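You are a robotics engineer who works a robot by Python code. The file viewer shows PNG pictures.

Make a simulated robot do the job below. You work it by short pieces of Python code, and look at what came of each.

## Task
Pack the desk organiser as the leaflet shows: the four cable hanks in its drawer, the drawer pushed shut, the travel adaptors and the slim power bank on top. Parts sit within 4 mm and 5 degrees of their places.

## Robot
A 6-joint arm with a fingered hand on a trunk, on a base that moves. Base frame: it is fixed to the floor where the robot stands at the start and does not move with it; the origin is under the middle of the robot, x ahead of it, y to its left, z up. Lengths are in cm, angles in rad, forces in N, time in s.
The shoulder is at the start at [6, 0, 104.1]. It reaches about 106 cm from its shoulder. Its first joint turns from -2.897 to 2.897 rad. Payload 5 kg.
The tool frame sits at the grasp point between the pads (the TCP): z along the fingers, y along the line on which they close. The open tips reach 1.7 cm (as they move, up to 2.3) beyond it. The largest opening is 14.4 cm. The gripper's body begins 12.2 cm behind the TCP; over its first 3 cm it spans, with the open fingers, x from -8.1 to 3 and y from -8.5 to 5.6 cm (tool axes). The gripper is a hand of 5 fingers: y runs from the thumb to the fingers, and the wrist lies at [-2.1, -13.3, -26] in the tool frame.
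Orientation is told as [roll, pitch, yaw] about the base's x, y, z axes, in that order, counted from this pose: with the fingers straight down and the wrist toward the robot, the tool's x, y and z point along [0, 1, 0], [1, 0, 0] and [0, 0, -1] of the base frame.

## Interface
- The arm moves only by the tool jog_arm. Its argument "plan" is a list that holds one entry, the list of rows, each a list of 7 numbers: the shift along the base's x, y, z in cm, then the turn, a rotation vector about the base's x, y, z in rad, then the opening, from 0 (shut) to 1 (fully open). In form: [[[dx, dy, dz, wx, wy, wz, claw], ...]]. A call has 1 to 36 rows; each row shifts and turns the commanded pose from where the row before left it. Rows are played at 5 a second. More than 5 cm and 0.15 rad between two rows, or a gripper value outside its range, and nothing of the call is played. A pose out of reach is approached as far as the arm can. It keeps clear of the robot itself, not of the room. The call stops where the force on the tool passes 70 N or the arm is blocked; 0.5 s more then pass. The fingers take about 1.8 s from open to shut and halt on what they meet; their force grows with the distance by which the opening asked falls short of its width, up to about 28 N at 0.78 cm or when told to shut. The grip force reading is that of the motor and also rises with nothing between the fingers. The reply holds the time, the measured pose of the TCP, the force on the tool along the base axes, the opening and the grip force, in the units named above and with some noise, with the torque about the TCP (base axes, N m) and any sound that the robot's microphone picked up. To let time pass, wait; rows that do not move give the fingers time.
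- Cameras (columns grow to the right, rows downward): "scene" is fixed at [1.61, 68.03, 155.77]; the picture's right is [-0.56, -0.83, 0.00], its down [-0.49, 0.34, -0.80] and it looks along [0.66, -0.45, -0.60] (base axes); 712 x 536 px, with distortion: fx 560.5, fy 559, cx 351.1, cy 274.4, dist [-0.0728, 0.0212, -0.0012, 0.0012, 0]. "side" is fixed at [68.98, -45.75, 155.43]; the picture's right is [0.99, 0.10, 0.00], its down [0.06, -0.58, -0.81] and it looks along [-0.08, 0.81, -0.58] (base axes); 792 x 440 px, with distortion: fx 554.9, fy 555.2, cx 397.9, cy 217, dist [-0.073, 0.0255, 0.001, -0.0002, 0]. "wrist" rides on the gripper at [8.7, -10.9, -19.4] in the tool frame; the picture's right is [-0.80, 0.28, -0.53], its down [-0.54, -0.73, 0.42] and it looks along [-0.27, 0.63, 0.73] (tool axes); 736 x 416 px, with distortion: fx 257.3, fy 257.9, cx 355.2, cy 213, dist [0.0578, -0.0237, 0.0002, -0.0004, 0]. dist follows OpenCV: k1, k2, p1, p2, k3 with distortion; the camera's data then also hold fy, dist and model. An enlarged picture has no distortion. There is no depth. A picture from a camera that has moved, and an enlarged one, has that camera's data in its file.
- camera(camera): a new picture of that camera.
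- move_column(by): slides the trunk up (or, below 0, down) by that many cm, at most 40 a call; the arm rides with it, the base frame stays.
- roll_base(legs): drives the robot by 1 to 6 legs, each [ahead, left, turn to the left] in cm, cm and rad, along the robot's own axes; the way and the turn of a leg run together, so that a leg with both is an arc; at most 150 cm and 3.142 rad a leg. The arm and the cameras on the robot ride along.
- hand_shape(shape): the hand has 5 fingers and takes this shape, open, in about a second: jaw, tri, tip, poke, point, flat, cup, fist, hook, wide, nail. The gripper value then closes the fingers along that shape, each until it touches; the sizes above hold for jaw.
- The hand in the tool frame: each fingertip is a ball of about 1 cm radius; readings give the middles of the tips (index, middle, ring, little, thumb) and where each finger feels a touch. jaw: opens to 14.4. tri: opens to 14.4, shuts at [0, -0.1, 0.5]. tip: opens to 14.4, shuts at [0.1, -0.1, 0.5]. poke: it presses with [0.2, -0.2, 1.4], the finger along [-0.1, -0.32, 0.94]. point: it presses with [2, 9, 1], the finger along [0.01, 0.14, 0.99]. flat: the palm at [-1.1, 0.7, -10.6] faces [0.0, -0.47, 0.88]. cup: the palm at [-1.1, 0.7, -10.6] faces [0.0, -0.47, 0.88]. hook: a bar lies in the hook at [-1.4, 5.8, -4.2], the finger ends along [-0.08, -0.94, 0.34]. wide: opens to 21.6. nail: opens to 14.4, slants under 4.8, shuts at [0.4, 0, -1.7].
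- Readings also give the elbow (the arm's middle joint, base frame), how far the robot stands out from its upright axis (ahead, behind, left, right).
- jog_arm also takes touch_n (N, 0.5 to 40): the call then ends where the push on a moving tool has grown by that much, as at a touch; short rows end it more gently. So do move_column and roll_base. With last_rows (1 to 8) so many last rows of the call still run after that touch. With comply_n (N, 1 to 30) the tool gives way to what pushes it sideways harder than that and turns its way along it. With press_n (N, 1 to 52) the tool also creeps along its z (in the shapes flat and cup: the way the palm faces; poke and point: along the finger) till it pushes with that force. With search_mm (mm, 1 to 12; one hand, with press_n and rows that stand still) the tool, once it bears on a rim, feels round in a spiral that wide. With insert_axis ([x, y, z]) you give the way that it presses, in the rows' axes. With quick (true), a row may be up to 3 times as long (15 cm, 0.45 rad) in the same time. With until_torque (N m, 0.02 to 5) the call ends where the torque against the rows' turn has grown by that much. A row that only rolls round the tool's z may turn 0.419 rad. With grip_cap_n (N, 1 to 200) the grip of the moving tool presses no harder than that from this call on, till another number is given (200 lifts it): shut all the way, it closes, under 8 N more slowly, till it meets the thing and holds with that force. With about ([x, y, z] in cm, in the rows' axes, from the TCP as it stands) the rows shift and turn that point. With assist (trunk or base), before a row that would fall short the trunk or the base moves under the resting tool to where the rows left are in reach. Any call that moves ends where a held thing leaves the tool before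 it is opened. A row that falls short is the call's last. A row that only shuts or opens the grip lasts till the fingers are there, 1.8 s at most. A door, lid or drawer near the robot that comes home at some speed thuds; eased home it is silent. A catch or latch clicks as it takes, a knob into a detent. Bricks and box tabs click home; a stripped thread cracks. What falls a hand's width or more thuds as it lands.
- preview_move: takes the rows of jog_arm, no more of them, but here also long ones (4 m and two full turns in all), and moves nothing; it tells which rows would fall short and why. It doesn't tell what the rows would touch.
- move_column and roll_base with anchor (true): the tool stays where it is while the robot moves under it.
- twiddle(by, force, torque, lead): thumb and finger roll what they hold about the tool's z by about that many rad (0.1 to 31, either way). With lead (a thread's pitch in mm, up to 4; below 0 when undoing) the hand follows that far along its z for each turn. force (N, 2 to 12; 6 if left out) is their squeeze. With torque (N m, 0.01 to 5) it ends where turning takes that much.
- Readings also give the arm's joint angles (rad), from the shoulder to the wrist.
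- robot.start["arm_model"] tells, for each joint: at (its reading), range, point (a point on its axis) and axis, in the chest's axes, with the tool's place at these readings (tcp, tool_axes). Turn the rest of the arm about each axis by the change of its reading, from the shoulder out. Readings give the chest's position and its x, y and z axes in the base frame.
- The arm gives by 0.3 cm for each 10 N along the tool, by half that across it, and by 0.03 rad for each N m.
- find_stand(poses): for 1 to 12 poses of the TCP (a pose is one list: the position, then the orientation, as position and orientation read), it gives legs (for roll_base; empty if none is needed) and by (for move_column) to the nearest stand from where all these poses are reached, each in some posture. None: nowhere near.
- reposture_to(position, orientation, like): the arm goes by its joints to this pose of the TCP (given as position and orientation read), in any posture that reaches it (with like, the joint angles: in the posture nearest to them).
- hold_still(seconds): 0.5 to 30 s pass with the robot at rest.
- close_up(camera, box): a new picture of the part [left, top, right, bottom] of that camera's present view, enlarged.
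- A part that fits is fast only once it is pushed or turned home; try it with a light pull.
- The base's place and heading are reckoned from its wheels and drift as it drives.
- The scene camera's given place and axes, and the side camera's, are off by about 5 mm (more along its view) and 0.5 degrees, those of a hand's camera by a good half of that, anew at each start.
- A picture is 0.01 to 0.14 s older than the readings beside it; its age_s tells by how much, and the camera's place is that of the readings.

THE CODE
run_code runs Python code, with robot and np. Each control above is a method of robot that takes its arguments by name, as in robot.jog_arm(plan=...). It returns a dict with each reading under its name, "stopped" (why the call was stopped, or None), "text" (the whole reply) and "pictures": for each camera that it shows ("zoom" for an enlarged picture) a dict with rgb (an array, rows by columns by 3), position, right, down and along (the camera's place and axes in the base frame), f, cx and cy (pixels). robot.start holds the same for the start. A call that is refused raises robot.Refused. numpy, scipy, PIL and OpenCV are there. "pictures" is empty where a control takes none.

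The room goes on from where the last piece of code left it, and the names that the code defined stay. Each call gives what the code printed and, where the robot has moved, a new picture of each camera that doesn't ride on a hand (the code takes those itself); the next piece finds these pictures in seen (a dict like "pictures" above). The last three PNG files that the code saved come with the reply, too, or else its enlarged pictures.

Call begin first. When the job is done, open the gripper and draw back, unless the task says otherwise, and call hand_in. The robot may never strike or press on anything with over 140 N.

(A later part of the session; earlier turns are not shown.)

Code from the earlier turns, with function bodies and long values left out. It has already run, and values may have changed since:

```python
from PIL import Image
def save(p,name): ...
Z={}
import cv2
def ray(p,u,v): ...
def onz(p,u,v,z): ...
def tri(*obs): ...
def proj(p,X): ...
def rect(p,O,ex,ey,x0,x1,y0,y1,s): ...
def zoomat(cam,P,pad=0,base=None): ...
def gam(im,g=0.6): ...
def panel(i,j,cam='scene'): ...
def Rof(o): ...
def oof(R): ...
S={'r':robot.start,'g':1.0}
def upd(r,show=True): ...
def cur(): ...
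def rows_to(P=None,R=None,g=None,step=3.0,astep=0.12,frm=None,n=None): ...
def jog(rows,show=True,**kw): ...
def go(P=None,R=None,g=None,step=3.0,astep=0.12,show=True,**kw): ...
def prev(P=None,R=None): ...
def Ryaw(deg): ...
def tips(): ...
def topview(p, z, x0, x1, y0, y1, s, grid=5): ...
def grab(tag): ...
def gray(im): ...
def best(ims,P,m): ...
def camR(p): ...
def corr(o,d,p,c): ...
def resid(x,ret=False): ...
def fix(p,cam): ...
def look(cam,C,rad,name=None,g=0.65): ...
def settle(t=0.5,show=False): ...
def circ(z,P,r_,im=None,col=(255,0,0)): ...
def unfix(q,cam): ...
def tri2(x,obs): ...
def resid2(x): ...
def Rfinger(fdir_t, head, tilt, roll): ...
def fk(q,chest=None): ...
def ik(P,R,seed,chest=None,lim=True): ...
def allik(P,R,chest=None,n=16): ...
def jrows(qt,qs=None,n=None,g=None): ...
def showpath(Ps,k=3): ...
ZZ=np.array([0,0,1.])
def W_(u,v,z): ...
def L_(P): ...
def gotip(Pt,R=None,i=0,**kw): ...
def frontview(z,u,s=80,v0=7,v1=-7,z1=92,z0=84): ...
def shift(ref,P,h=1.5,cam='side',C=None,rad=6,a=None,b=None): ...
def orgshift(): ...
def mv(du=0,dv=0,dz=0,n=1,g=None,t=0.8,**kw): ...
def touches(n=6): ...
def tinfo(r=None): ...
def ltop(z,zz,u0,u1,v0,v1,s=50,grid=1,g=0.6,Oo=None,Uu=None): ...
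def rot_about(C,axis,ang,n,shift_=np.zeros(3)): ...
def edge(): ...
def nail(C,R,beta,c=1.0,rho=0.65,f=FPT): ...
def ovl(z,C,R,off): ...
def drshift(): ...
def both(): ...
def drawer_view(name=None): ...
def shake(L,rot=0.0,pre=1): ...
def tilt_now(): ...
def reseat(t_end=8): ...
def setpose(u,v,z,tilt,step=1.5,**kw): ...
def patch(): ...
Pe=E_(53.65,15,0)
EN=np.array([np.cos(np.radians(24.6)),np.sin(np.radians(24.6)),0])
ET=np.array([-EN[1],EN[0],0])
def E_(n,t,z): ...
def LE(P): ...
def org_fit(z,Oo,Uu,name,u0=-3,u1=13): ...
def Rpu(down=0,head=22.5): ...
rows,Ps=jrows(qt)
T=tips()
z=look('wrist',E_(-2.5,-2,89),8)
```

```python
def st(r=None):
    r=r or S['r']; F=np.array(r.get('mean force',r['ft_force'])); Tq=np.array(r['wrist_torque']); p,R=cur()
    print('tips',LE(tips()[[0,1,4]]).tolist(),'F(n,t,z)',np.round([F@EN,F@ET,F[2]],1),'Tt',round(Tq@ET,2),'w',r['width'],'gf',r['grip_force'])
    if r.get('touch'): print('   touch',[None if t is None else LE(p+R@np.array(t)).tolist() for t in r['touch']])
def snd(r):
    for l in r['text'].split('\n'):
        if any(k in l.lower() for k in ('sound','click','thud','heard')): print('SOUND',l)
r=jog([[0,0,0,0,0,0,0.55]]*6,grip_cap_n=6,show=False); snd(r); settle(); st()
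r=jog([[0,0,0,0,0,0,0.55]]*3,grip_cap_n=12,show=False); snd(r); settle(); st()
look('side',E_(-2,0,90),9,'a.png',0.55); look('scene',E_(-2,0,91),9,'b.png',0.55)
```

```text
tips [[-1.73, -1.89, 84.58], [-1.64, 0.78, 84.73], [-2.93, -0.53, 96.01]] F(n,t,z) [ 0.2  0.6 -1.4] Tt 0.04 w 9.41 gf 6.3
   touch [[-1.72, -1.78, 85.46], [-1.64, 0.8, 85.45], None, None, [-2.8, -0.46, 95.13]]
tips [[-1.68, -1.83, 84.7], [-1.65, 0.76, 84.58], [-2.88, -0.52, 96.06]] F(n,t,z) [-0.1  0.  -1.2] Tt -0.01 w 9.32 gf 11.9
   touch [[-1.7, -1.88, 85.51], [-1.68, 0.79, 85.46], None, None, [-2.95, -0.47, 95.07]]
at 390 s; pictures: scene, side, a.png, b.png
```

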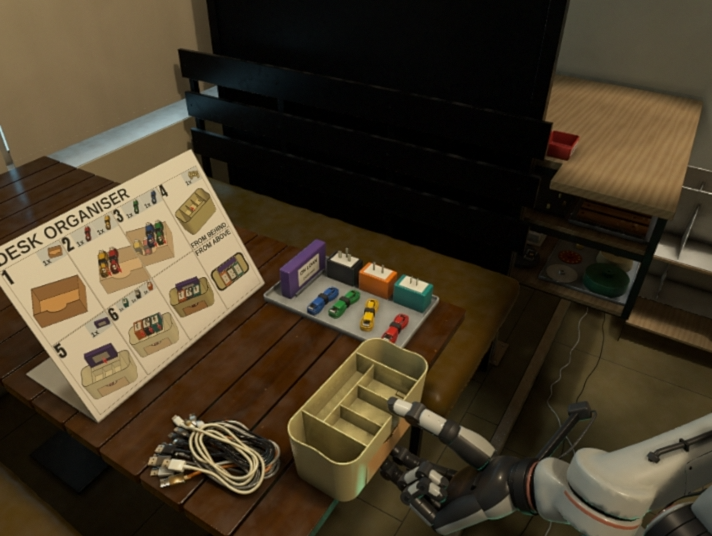

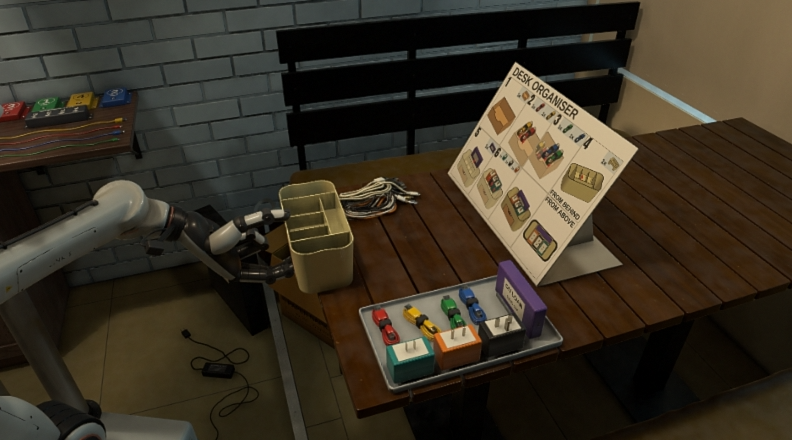

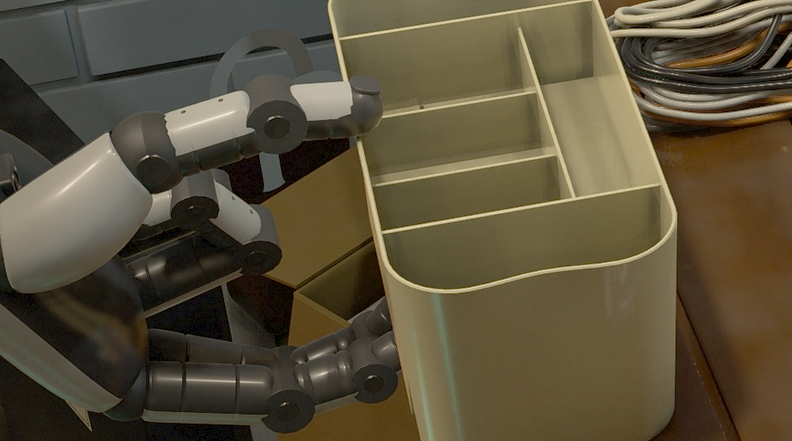

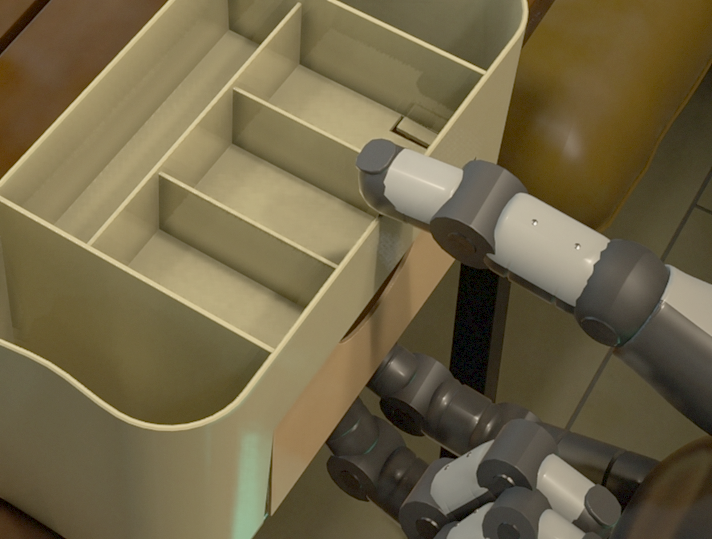

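```python
AXp=-cur()[1][:,0]; AXp[2]=0; AXp/=np.linalg.norm(AXp)
ims=[]
def snap():
    z=look('scene',E_(-2.5,6,87.5),3.5); return cv2.resize(gam(z['rgb'],0.55),(356,270))
ims.append(snap())
for k in range(4):
    r=jog(rot_about(tips()[4],AXp,np.radians(2),3),show=False,touch_n=15); snd(r); print(r['stopped']); r=settle(0.6); snd(r); st(); ims.append(snap())
    if r['mean force'][2]>12: break
while len(ims)<6: ims.append(np.zeros_like(ims[0]))
Image.fromarray(np.vstack([np.hstack(ims[:3]),np.hstack(ims[3:6])])).save('a.png')
look('side',E_(-2,0,90),9,'b.png',0.55)
```

```text
None
tips [[-2.17, -1.72, 84.51], [-2.14, 0.77, 84.47], [-3.11, -0.5, 95.91]] F(n,t,z) [-0.2  0.   0.3] Tt -0.11 w 9.12 gf 11.7
   touch [[-2.28, -1.77, 85.4], [-2.13, 0.79, 85.38], None, None, [-3.05, -0.41, 95.04]]
None
tips [[-2.47, -1.77, 84.76], [-2.43, 0.73, 84.66], [-3.0, -0.42, 96.01]] F(n,t,z) [-0.5 -0.4  1.7] Tt -0.25 w 9.11 gf 12.4
   touch [[-2.53, -1.75, 85.53], [-2.39, 0.82, 85.51], None, None, [-3.05, -0.4, 95.23]]
None
tips [[-2.89, -1.93, 84.51], [-2.87, 0.58, 84.42], [-3.02, -0.64, 95.69]] F(n,t,z) [ 0.6  0.6 -0.3] Tt -0.11 w 9.04 gf 11.4
   touch [[-2.88, -1.92, 85.23], [-2.92, 0.72, 85.31], None, None, [-3.3, -0.67, 94.93]]
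None
tips [[-3.41, -1.71, 84.78], [-3.39, 0.78, 84.69], [-3.15, -0.44, 95.95]] F(n,t,z) [ 0.1 -0.5  0. ] Tt -0.11 w 9.03 gf 12.1
   touch [[-3.43, -1.65, 85.58], [-3.4, 0.87, 85.56], None, None, [-3.66, -0.46, 95.2]]
at 404 s; pictures: scene, side, a.png, b.png
```

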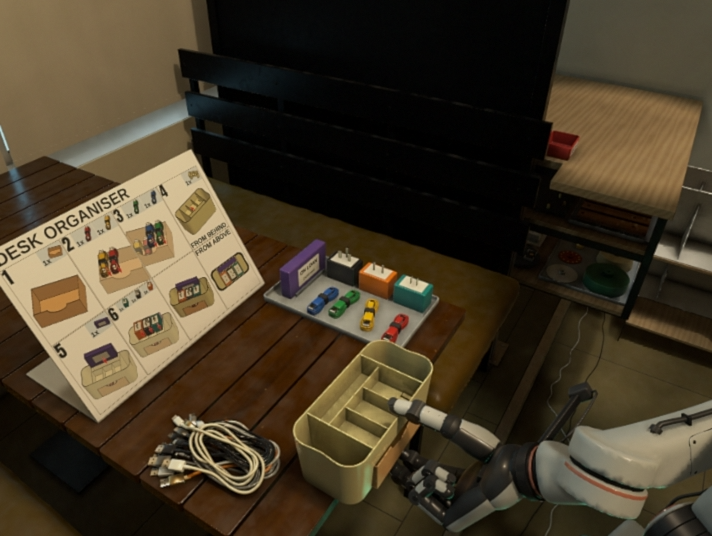

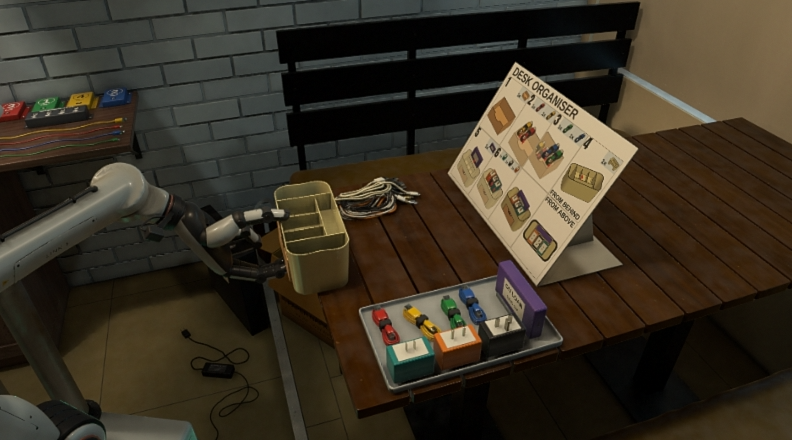

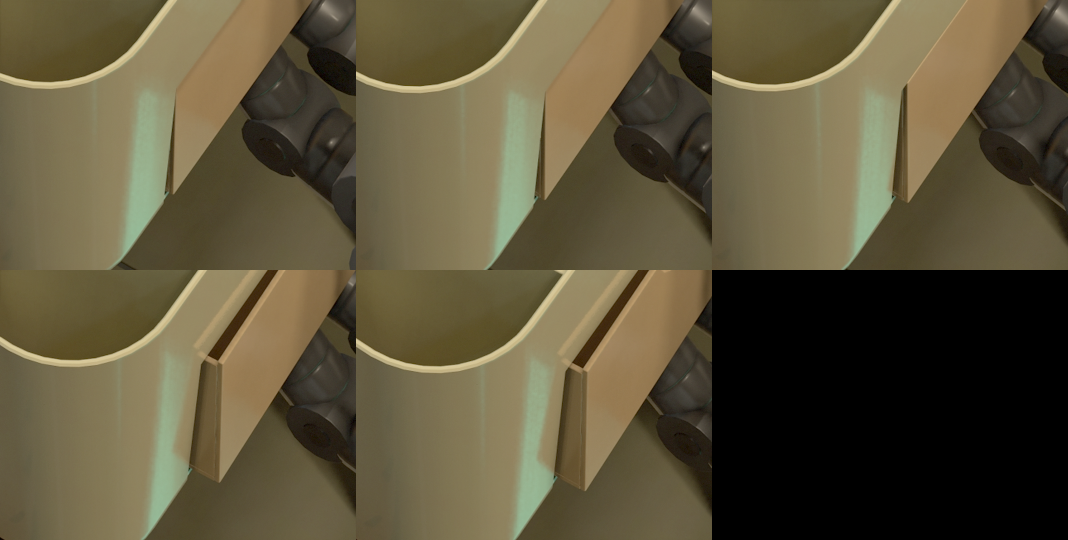

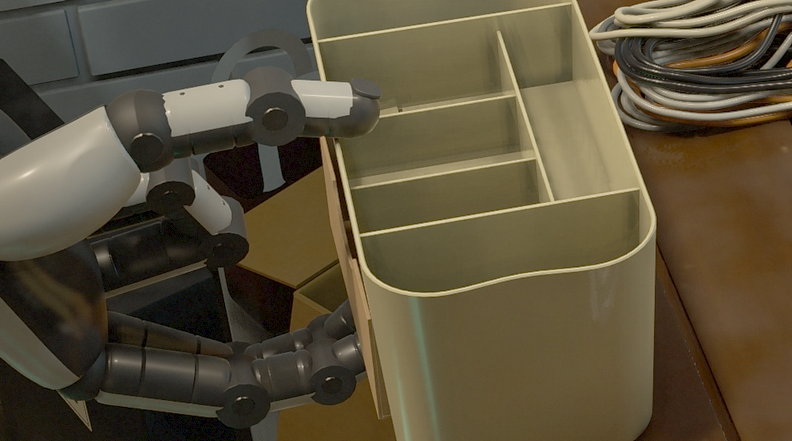

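```python
r=jog([[*map(float,EN*0.35),0,0,0,S['g']]]*4,show=False,touch_n=8); print(r['stopped']); settle(); st(); ims=[snap()]
r=jog(rot_about(tips()[4],AXp,np.radians(3),4,shift_=EN*0.6-ZZ*0.1),show=False,touch_n=12); snd(r); print(r['stopped']); settle(0.6); st(); ims.append(snap())
Image.fromarray(np.hstack(ims)).save('a.png')
z=look('side',E_(0,-6,88),9); Image.fromarray(ltop(z,85.2,-6,10,-14,2,45,1,0.55,Pe,EN)).save('b.png')
```

```text
None
tips [[-1.97, -1.63, 84.59], [-1.96, 0.88, 84.5], [-1.64, -0.35, 95.69]] F(n,t,z) [ 0.2 -0.5 -0.6] Tt -0.03 w 9.03 gf 11.9
   touch [[-1.91, -1.65, 85.31], [-2.01, 1.02, 85.4], None, None, [-2.24, -0.3, 95.02]]
None
tips [[-1.86, -1.58, 84.37], [-1.96, 0.77, 84.64], [-0.89, -0.42, 95.47]] F(n,t,z) [ 0.  -0.3 -0.6] Tt 0.01 w 8.94 gf 12.1
   touch [[-2.02, -1.66, 85.3], [-1.82, 0.86, 85.25], None, None, [-2.26, -0.31, 94.96]]
at 412 s; pictures: scene, side, a.png, b.png
```

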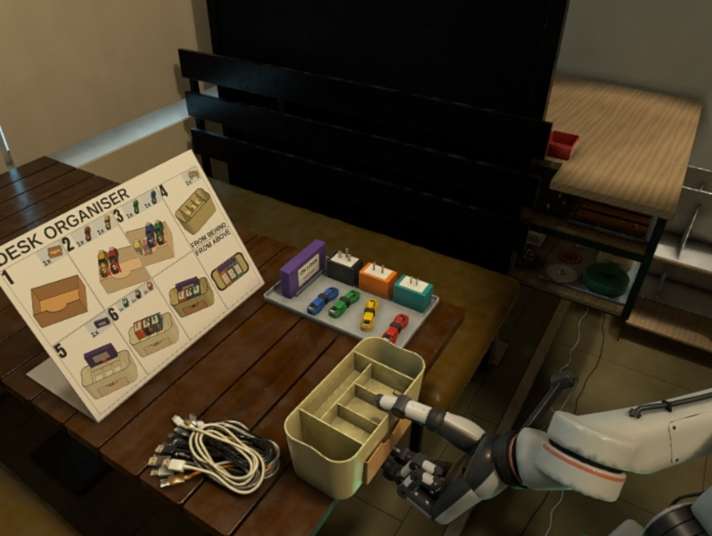

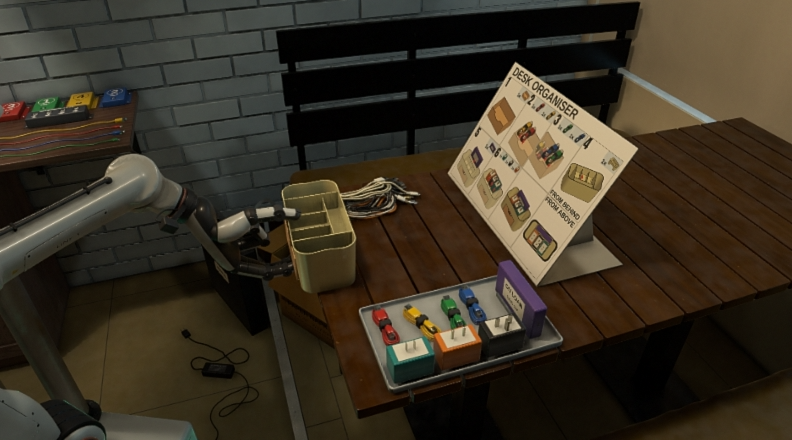

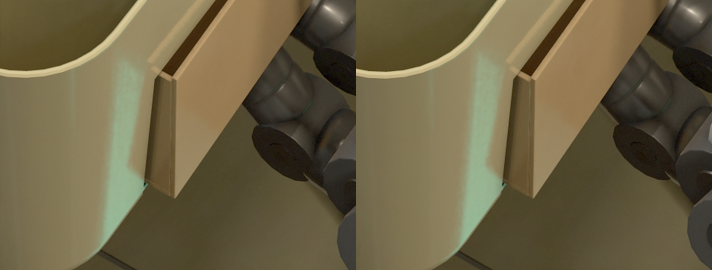

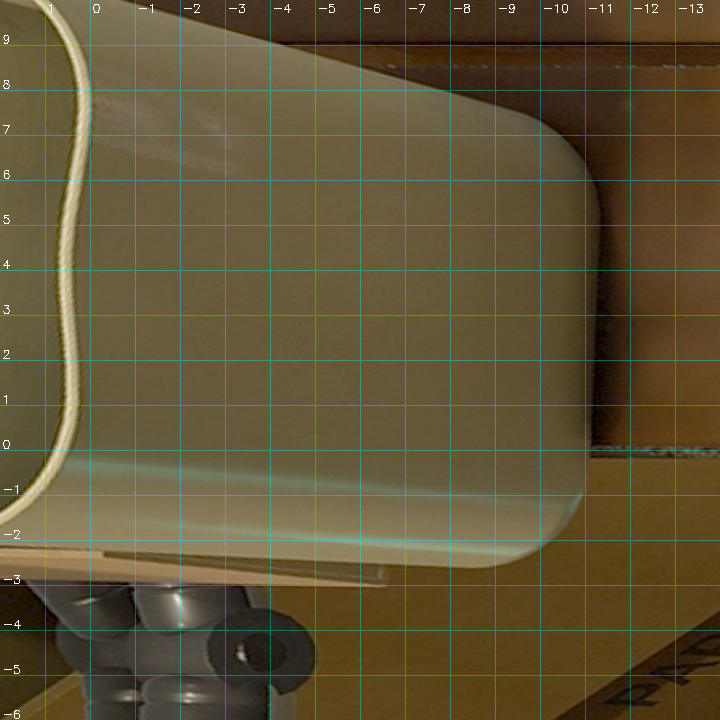

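```python
r=jog([[0,0,0,0,0,0,0.70]]*3,show=False); settle(); st()
r=jog([[0,0,0,0,0,0,0.88]]*3,show=False); settle(); st()
go(E_(-3.5,-0.5,90.3),Rpu(-3,22),step=0.7,astep=0.04,touch_n=2,show=False); settle(); st()
go(E_(-2.8,-3.8,90.3),Rpu(-6,22),step=0.7,astep=0.04,touch_n=2,show=False); settle(); st()
z=look('side',E_(0,-2,90),10); Image.fromarray(ltop(z,95.2,-6,10,-14,10,40,1,0.55,Pe,EN)).save('a.png')
z=look('side',E_(-2,-6,88),5); Image.fromarray(ltop(z,85.15,-6,2,-12,-2,70,1,0.55,Pe,EN)).save('b.png')
z=look('scene',E_(-2,6,87),4); Image.fromarray(ltop(z,85.15,-6,2,2,11,70,1,0.55,Pe,EN)).save('c.png')
```

```text
tips [[-2.08, -1.59, 83.97], [-1.97, 0.84, 84.03], [-0.93, -0.41, 96.03]] F(n,t,z) [0.2 0.1 0.1] Tt 0.0 w 10.19 gf 0.2
tips [[-2.1, -1.64, 82.72], [-2.04, 0.8, 82.72], [-0.72, -0.38, 97.44]] F(n,t,z) [-0.   0.  -0.4] Tt 0.01 w 12.8 gf 0.1
tips [[-2.69, -1.98, 83.18], [-2.57, 0.46, 83.2], [-3.44, -0.74, 97.95]] F(n,t,z) [0.1 0.1 0.1] Tt -0.01 w 12.81 gf 0.0
tips [[-1.53, -5.07, 83.0], [-1.42, -2.63, 83.01], [-2.99, -3.75, 97.7]] F(n,t,z) [-0.4 -0.4 -0.3] Tt 0.02 w 12.81 gf 0.1
at 422 s; pictures: scene, side, a.png, b.png, c.png
```

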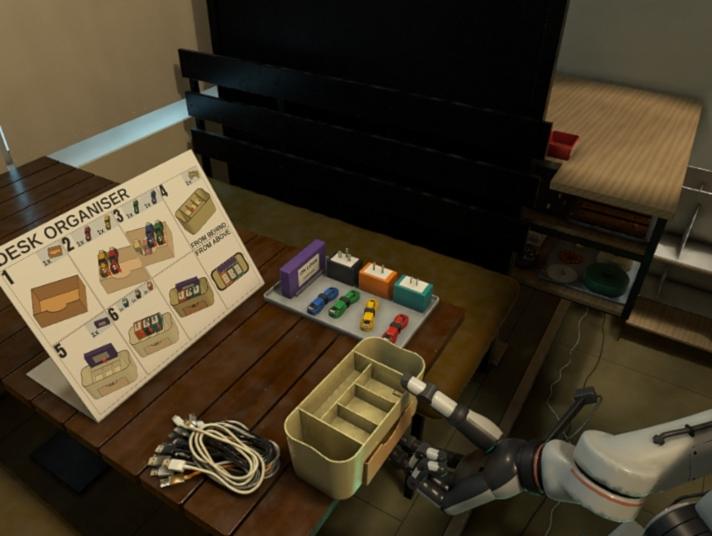

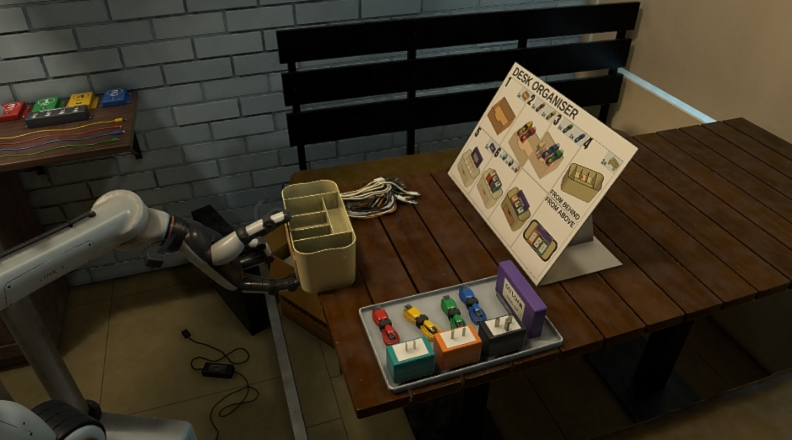

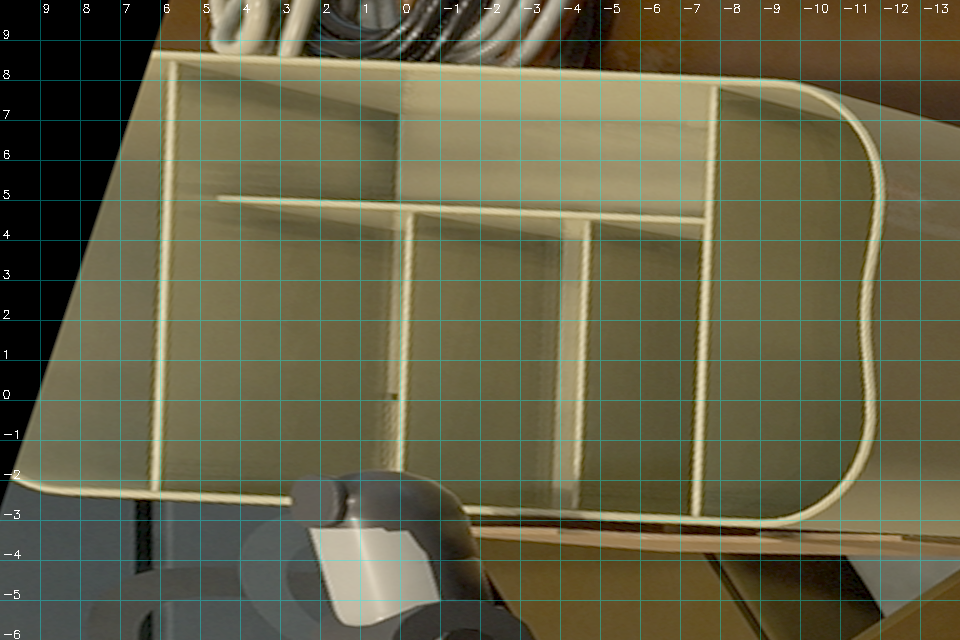

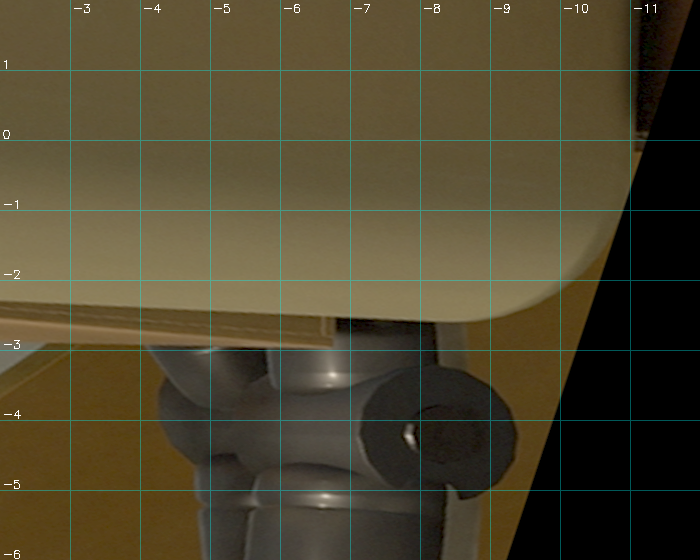

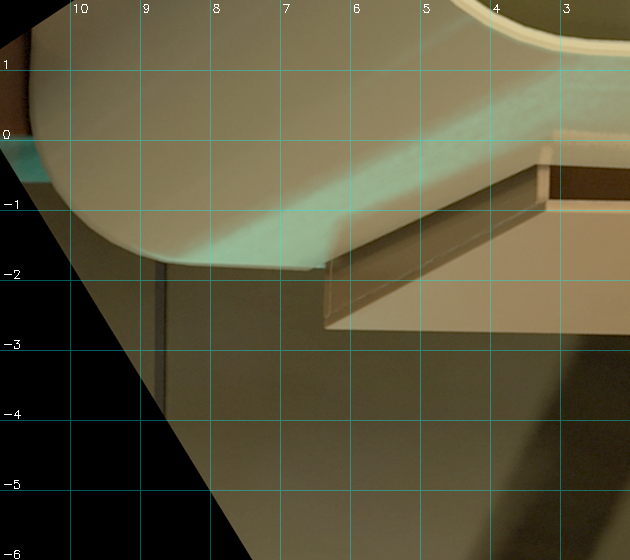

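```python
AXp=-cur()[1][:,0]; AXp[2]=0; AXp/=np.linalg.norm(AXp)
jog(rot_about(tips()[0],AXp,-np.radians(1.2),2),show=False); settle(); st()
jog([[0,0,0,0,0,0,0.78]]*3,show=False); settle(); st()
r=jog([[0,0,0,0,0,0,0.55]]*6,grip_cap_n=6,show=False); r=jog([[0,0,0,0,0,0,0.55]]*3,grip_cap_n=12,show=False); settle(); st()
def snap2():
    z=look('side',E_(-2,-6,88),5); a=ltop(z,85.2,-5,0,-10,-3,50,1,0.55,Pe,EN)
    z=look('scene',E_(-2,6,87),4); b=ltop(z,85.2,-5,0,3,10,50,1,0.55,Pe,EN); return np.hstack([b,a])
ims=[snap2()]
for k in range(3):
    r=jog(rot_about(tips()[4],AXp,np.radians(2),3,shift_=EN*0.15),show=False,touch_n=15); snd(r); r=settle(0.6); snd(r); st(); ims.append(snap2())
    if r['mean force'][2]>12: break
while len(ims)<4: ims.append(np.zeros_like(ims[0]))
Image.fromarray(np.vstack([np.hstack(ims[:2]),np.hstack(ims[2:4])])).save('a.png')
```

```text
tips [[-1.5, -4.96, 83.06], [-1.39, -2.52, 83.05], [-3.33, -3.53, 97.72]] F(n,t,z) [-0.   0.4 -0.6] Tt 0.01 w 12.81 gf 0.0
tips [[-1.6, -4.93, 83.74], [-1.57, -2.48, 83.74], [-3.31, -3.53, 96.89]] F(n,t,z) [ 0.1 -0.2  0.2] Tt -0.03 w 11.44 gf 0.0
tips [[-1.78, -4.84, 85.3], [-1.67, -2.55, 85.29], [-3.08, -3.55, 95.29]] F(n,t,z) [-0.3 -0.2 -1. ] Tt 0.03 w 8.07 gf 0.0
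   touch [[-1.75, -4.86, 86.19], [-1.59, -2.46, 86.22], None, None, None]
tips [[-1.97, -5.01, 85.3], [-1.82, -2.66, 85.27], [-3.07, -3.69, 95.17]] F(n,t,z) [-0.4 -0.2 -0.6] Tt -0.03 w 7.84 gf 0.1
   touch [[-1.85, -4.98, 86.31], [-1.7, -2.64, 86.31], None, None, None]
tips [[-2.12, -5.04, 85.24], [-1.97, -2.7, 85.2], [-2.86, -3.77, 95.23]] F(n,t,z) [-0.8 -0.  -0.5] Tt -0.02 w 7.91 gf 0.1
   touch [None, [-1.98, -2.63, 86.19], None, None, [-1.53, -4.45, 95.82]]
tips [[-2.32, -4.93, 85.32], [-2.18, -2.58, 85.28], [-2.6, -3.66, 95.38]] F(n,t,z) [-0.5 -0.4 -0.3] Tt 0.02 w 7.9 gf 0.0
   touch [None, [-2.09, -2.58, 86.3], None, None, None]
at 434 s; pictures: scene, side, a.png
```

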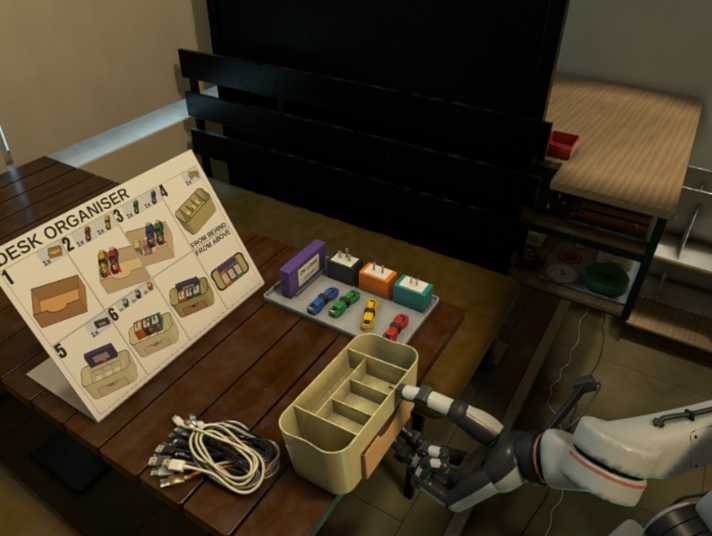

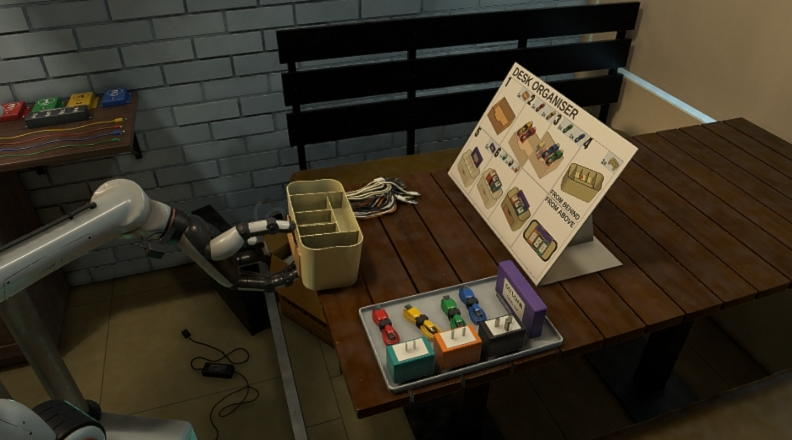

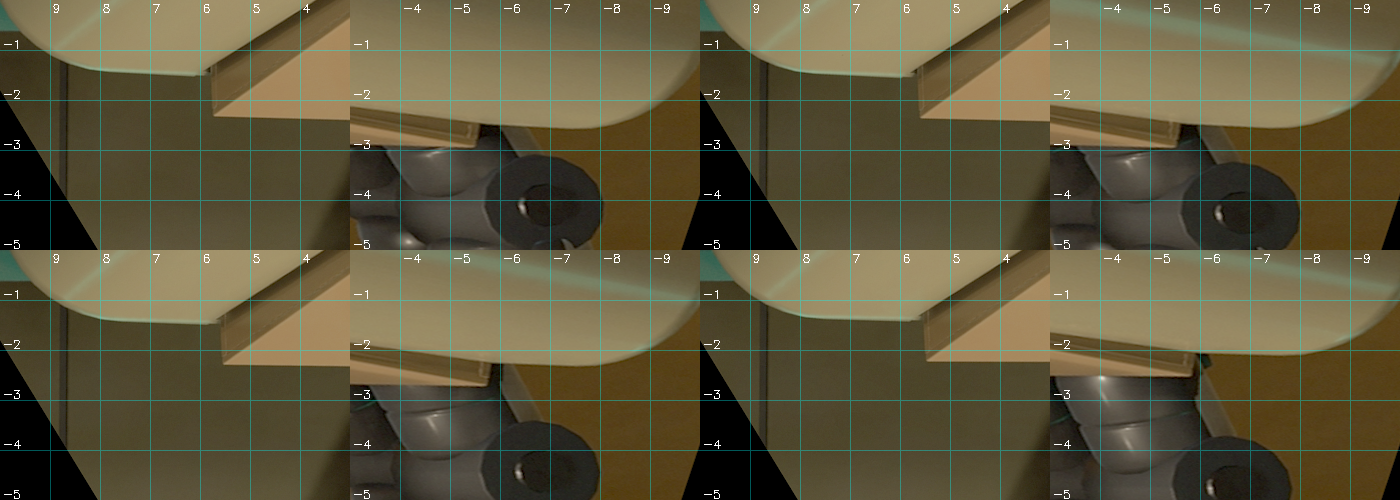

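```python
for g in (0.6,0.65,0.7,0.76,0.88): jog([[0,0,0,0,0,0,g]]*3,show=False)
settle(); st()
z=look('side',E_(0,-2,90),10); Image.fromarray(ltop(z,95.2,-6,10,-14,10,40,1,0.55,Pe,EN)).save('a.png')
Image.fromarray(snap2()).save('b.png')
z=look('scene',E_(0,0,93),9); Image.fromarray(ltop(z,95.2,-6,10,-14,10,40,1,0.55,Pe,EN)).save('c.png')
```

```text
tips [[-2.22, -4.9, 82.86], [-2.06, -2.48, 83.01], [-2.54, -3.69, 97.74]] F(n,t,z) [-0.   0.1  0.2] Tt -0.0 w 12.89 gf 0.2
at 440 s; pictures: scene, side, a.png, b.png, c.png
```

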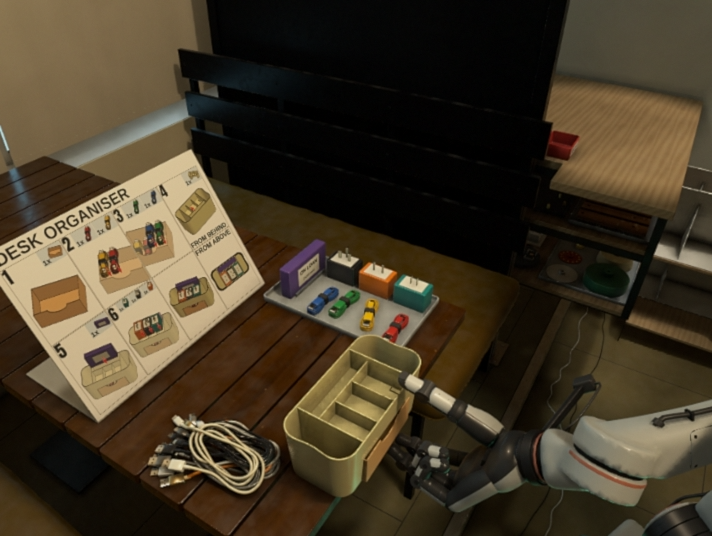

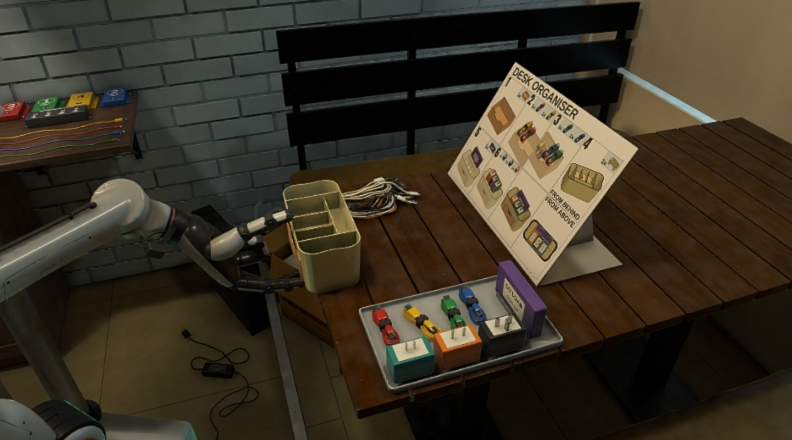

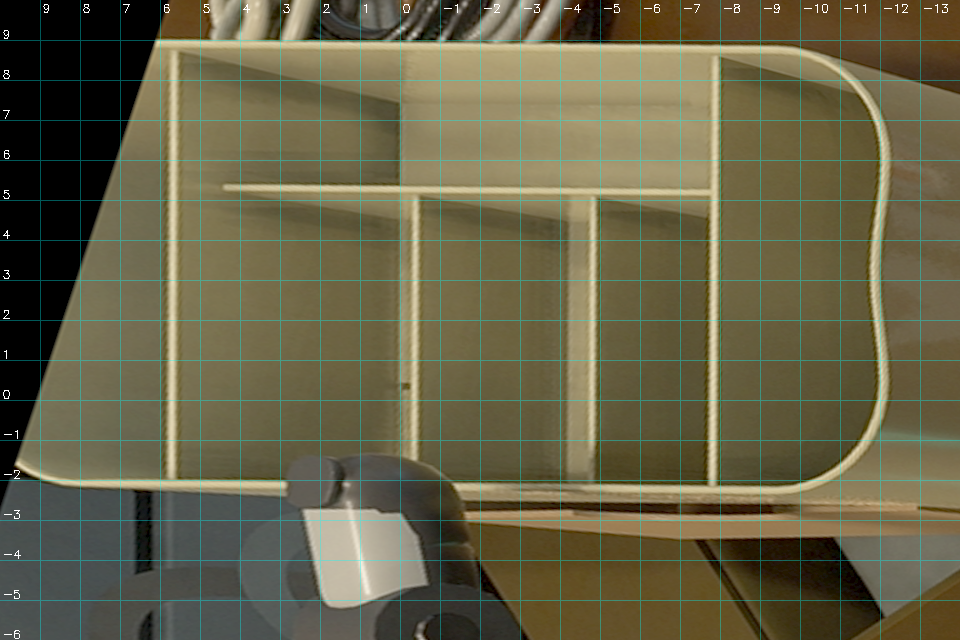

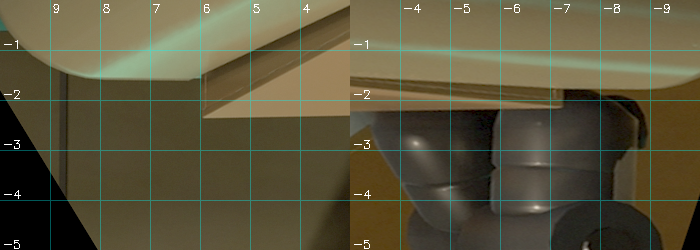

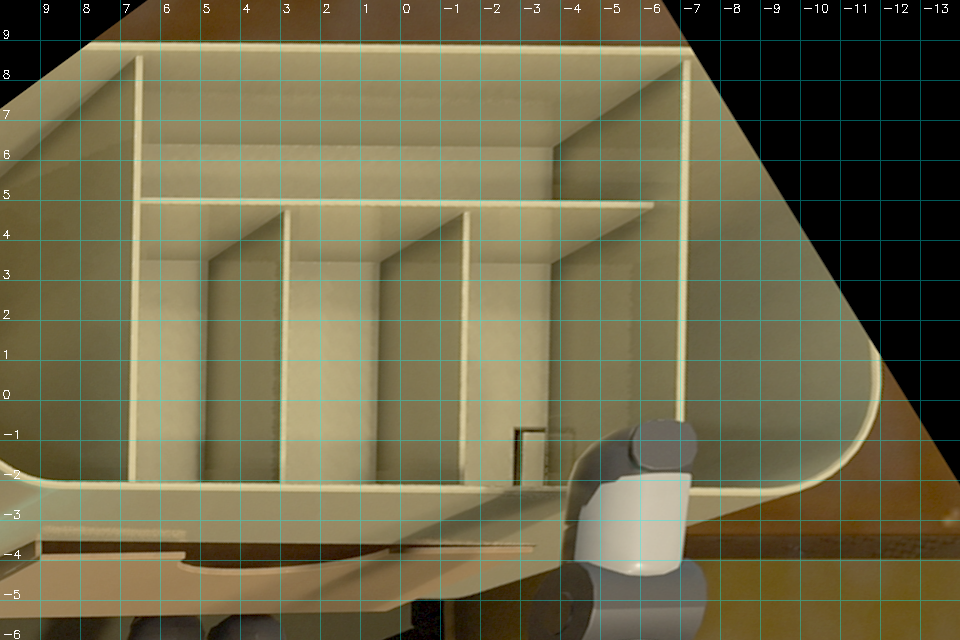

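```python
def goE(n,t,z,R,it=2):
    for k in range(it):
        go(E_(n,t,z),R,step=0.6,astep=0.04,touch_n=2.5,show=False); settle()
        if np.linalg.norm(cur()[0]-E_(n,t,z))<0.1: break
jog([[0,0,0,0,0,0,0.8]]*3,show=False); settle()
goE(-2.2,-4.0,90.12,Rpu(-3,24)); st()
jog([[0,0,0,0,0,0,0.72]]*3,show=False); settle(); st()
look('side',E_(-2,-4,95.5),3.5,'a.png'); look('scene',E_(-2,-4,95.5),3.5,'b.png')
```

```text
tips [[-1.27, -5.17, 83.56], [-1.21, -2.87, 83.61], [-2.22, -4.09, 97.13]] F(n,t,z) [0.3 0.3 0.1] Tt 0.0 w 11.57 gf 0.1
tips [[-1.26, -5.21, 84.03], [-1.27, -2.9, 84.14], [-2.12, -4.11, 96.63]] F(n,t,z) [ 0.1 -0.3  0.2] Tt 0.0 w 10.79 gf 0.0
at 447 s; pictures: scene, side, a.png, b.png
```

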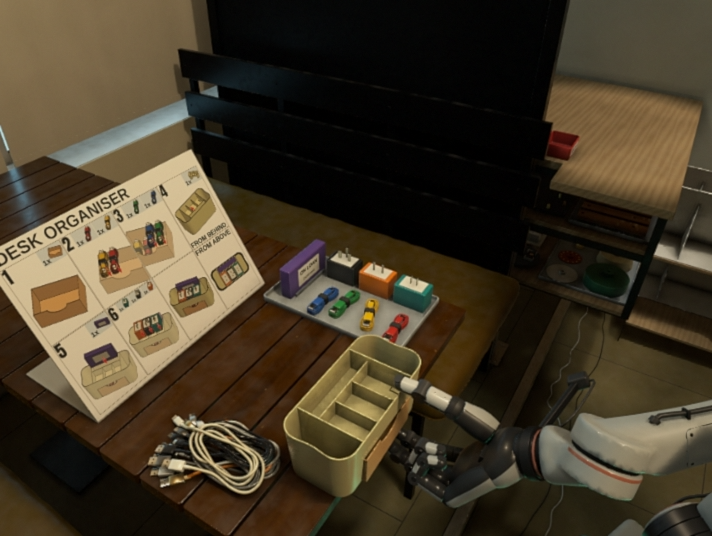

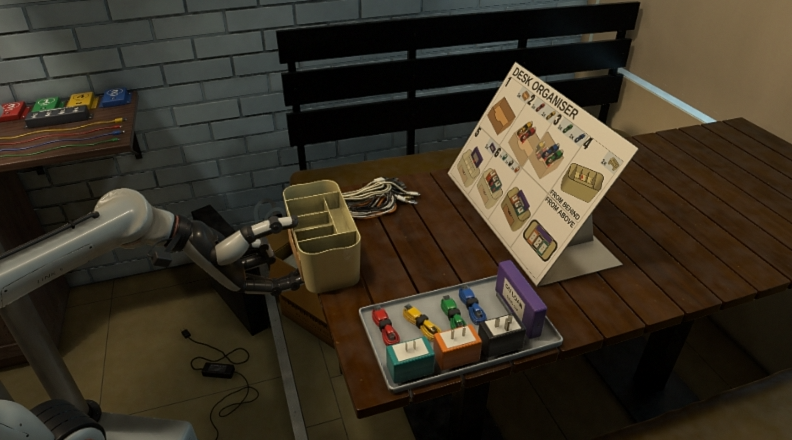

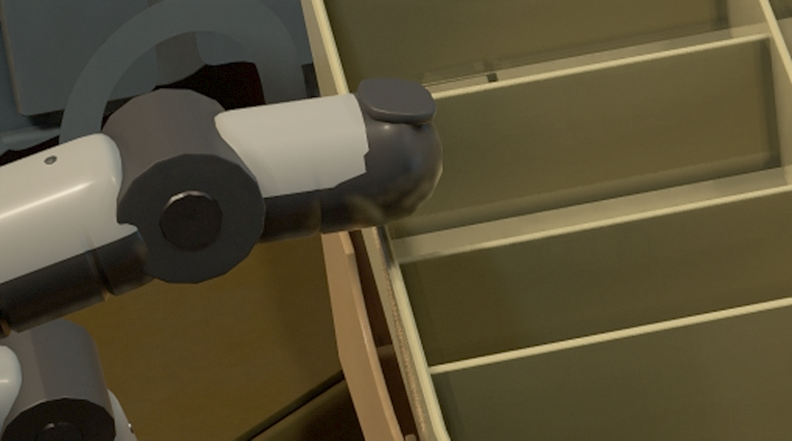

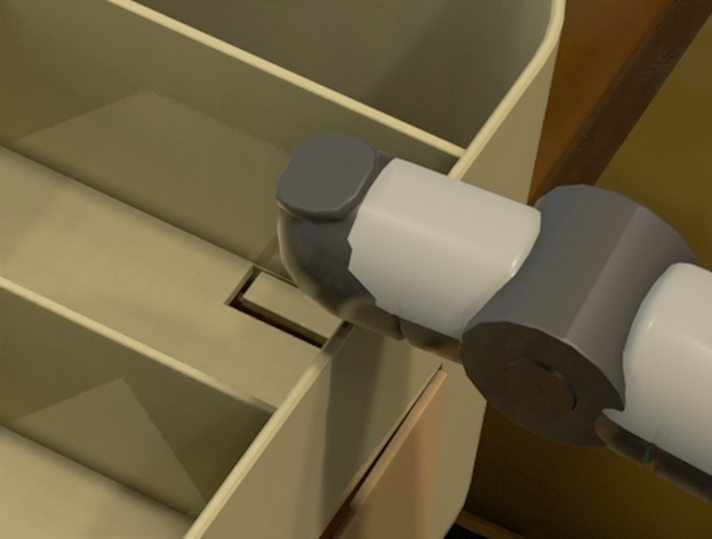

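```python
AXp=-cur()[1][:,0]; AXp[2]=0; AXp/=np.linalg.norm(AXp)
jog([[0,0,-0.1,0,0,0,0.72]]*2,show=False); settle(); st()
r=jog([[0,0,0,0,0,0,0.55]]*6,grip_cap_n=6,show=False); r=jog([[0,0,0,0,0,0,0.55]]*3,grip_cap_n=12,show=False); settle(); st()
ims=[snap2()]
for k in range(3):
    if S['r']['grip_force']<8: break
    r=jog(rot_about(tips()[4],AXp,np.radians(2),3),show=False,touch_n=15); snd(r); r=settle(0.6); snd(r); st(); ims.append(snap2())
    if r['mean force'][2]>12: break
while len(ims)<4: ims.append(np.zeros_like(ims[0]))
Image.fromarray(np.vstack([np.hstack(ims[:2]),np.hstack(ims[2:4])])).save('a.png')
```

```text
tips [[-1.19, -5.16, 83.82], [-1.21, -2.87, 83.92], [-2.03, -4.07, 96.42]] F(n,t,z) [ 0.1 -0.1 -0. ] Tt 0.03 w 10.79 gf 0.0
tips [[-1.24, -5.18, 84.68], [-1.2, -2.84, 84.65], [-1.99, -4.04, 95.91]] F(n,t,z) [ 0.1 -0.3 -1. ] Tt 0.05 w 9.22 gf 11.8
   touch [[-1.32, -5.14, 85.41], [-1.29, -2.73, 85.36], None, None, [-2.06, -3.95, 95.1]]
tips [[-1.42, -5.12, 84.56], [-1.4, -2.77, 84.52], [-1.92, -3.91, 95.94]] F(n,t,z) [0.6 0.1 1.8] Tt -0.28 w 9.19 gf 12.0
   touch [[-1.5, -5.1, 85.42], [-1.48, -2.74, 85.32], None, None, [-1.88, -3.93, 95.13]]
tips [[-2.01, -5.06, 84.5], [-1.98, -2.71, 84.46], [-2.09, -3.86, 95.9]] F(n,t,z) [ 0.3 -0.3 -0.2] Tt -0.15 w 9.08 gf 11.7
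   touch [[-2.01, -5.09, 85.27], [-2.04, -2.69, 85.34], None, None, [-2.54, -3.91, 95.04]]
tips [[-2.46, -5.23, 84.57], [-2.44, -2.81, 84.71], [-2.05, -3.97, 95.71]] F(n,t,z) [ 0.1  0.2 -0.5] Tt -0.05 w 8.98 gf 11.8
   touch [[-2.55, -5.22, 85.27], [-2.51, -2.84, 85.34], None, None, [-2.97, -3.97, 95.06]]
at 466 s; pictures: scene, side, a.png
```

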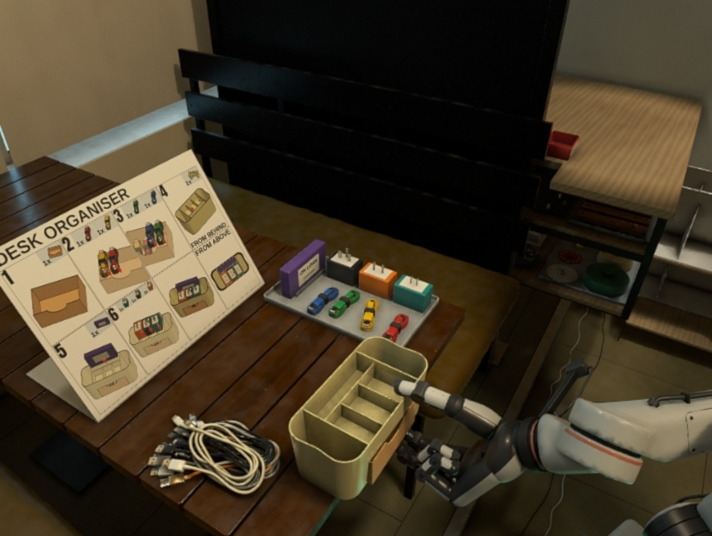

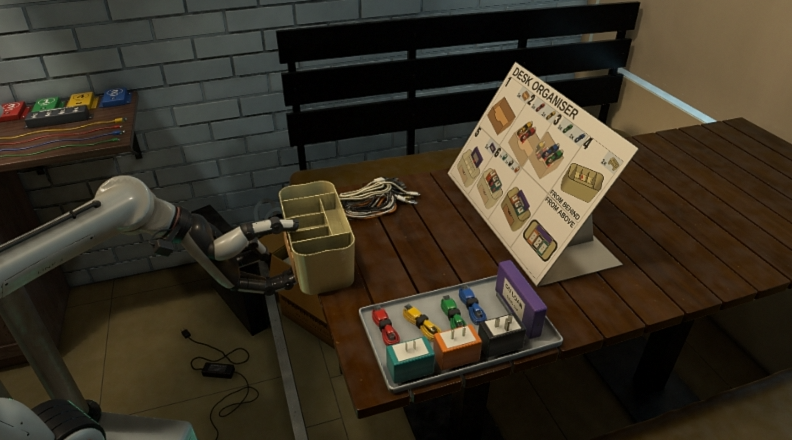

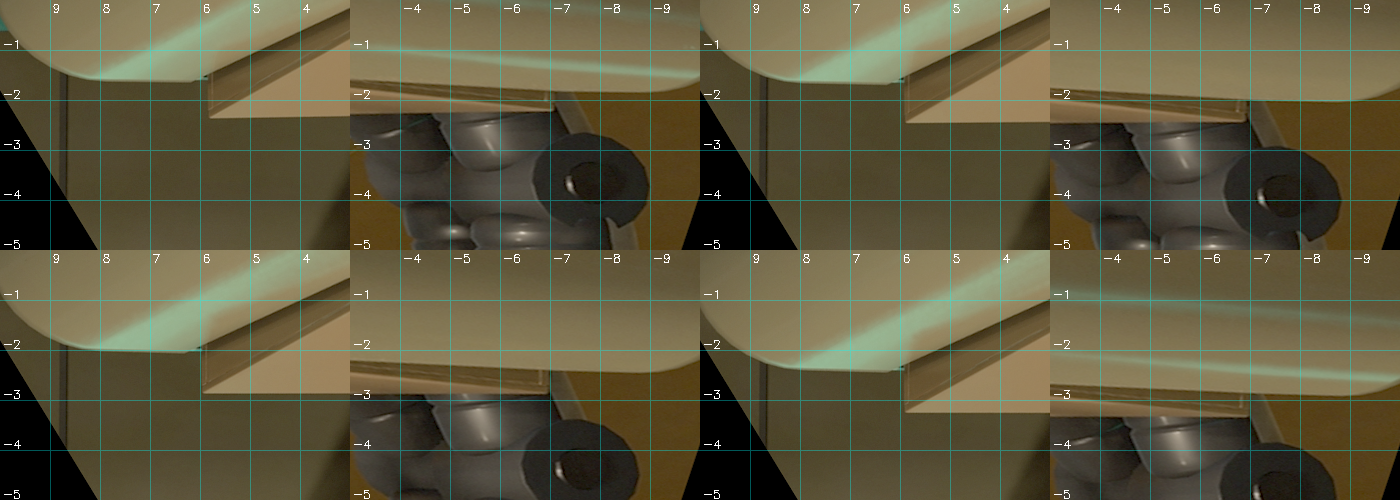

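```python
for g in (0.7,0.8): jog([[0,0,0,0,0,0,g]]*3,show=False)
settle(); st()
goE(-2.85,-4.0,90.05,Rpu(-7.5,23.5)); st()
jog([[0,0,0,0,0,0,0.73]]*3,show=False); settle(); st()
z=look('side',E_(-2,-4,93),7); Image.fromarray(ltop(z,95.2,-6,2,-12,3,60,1,0.55,Pe,EN)).save('a.png')
Image.fromarray(snap2()).save('b.png')
```

```text
tips [[-2.4, -5.25, 83.2], [-2.44, -2.74, 83.17], [-1.96, -3.88, 96.81]] F(n,t,z) [ 0.2 -0.1  0.2] Tt -0.01 w 11.57 gf 0.0
tips [[-1.28, -5.16, 83.42], [-1.29, -2.65, 83.39], [-3.36, -3.79, 96.88]] F(n,t,z) [-0.1 -0.2 -0.1] Tt -0.04 w 11.57 gf 0.1
tips [[-1.38, -5.1, 83.89], [-1.38, -2.69, 83.91], [-3.11, -3.75, 96.34]] F(n,t,z) [-0.  -0.  -0.2] Tt 0.02 w 10.6 gf 0.0
at 476 s; pictures: scene, side, a.png, b.png
```

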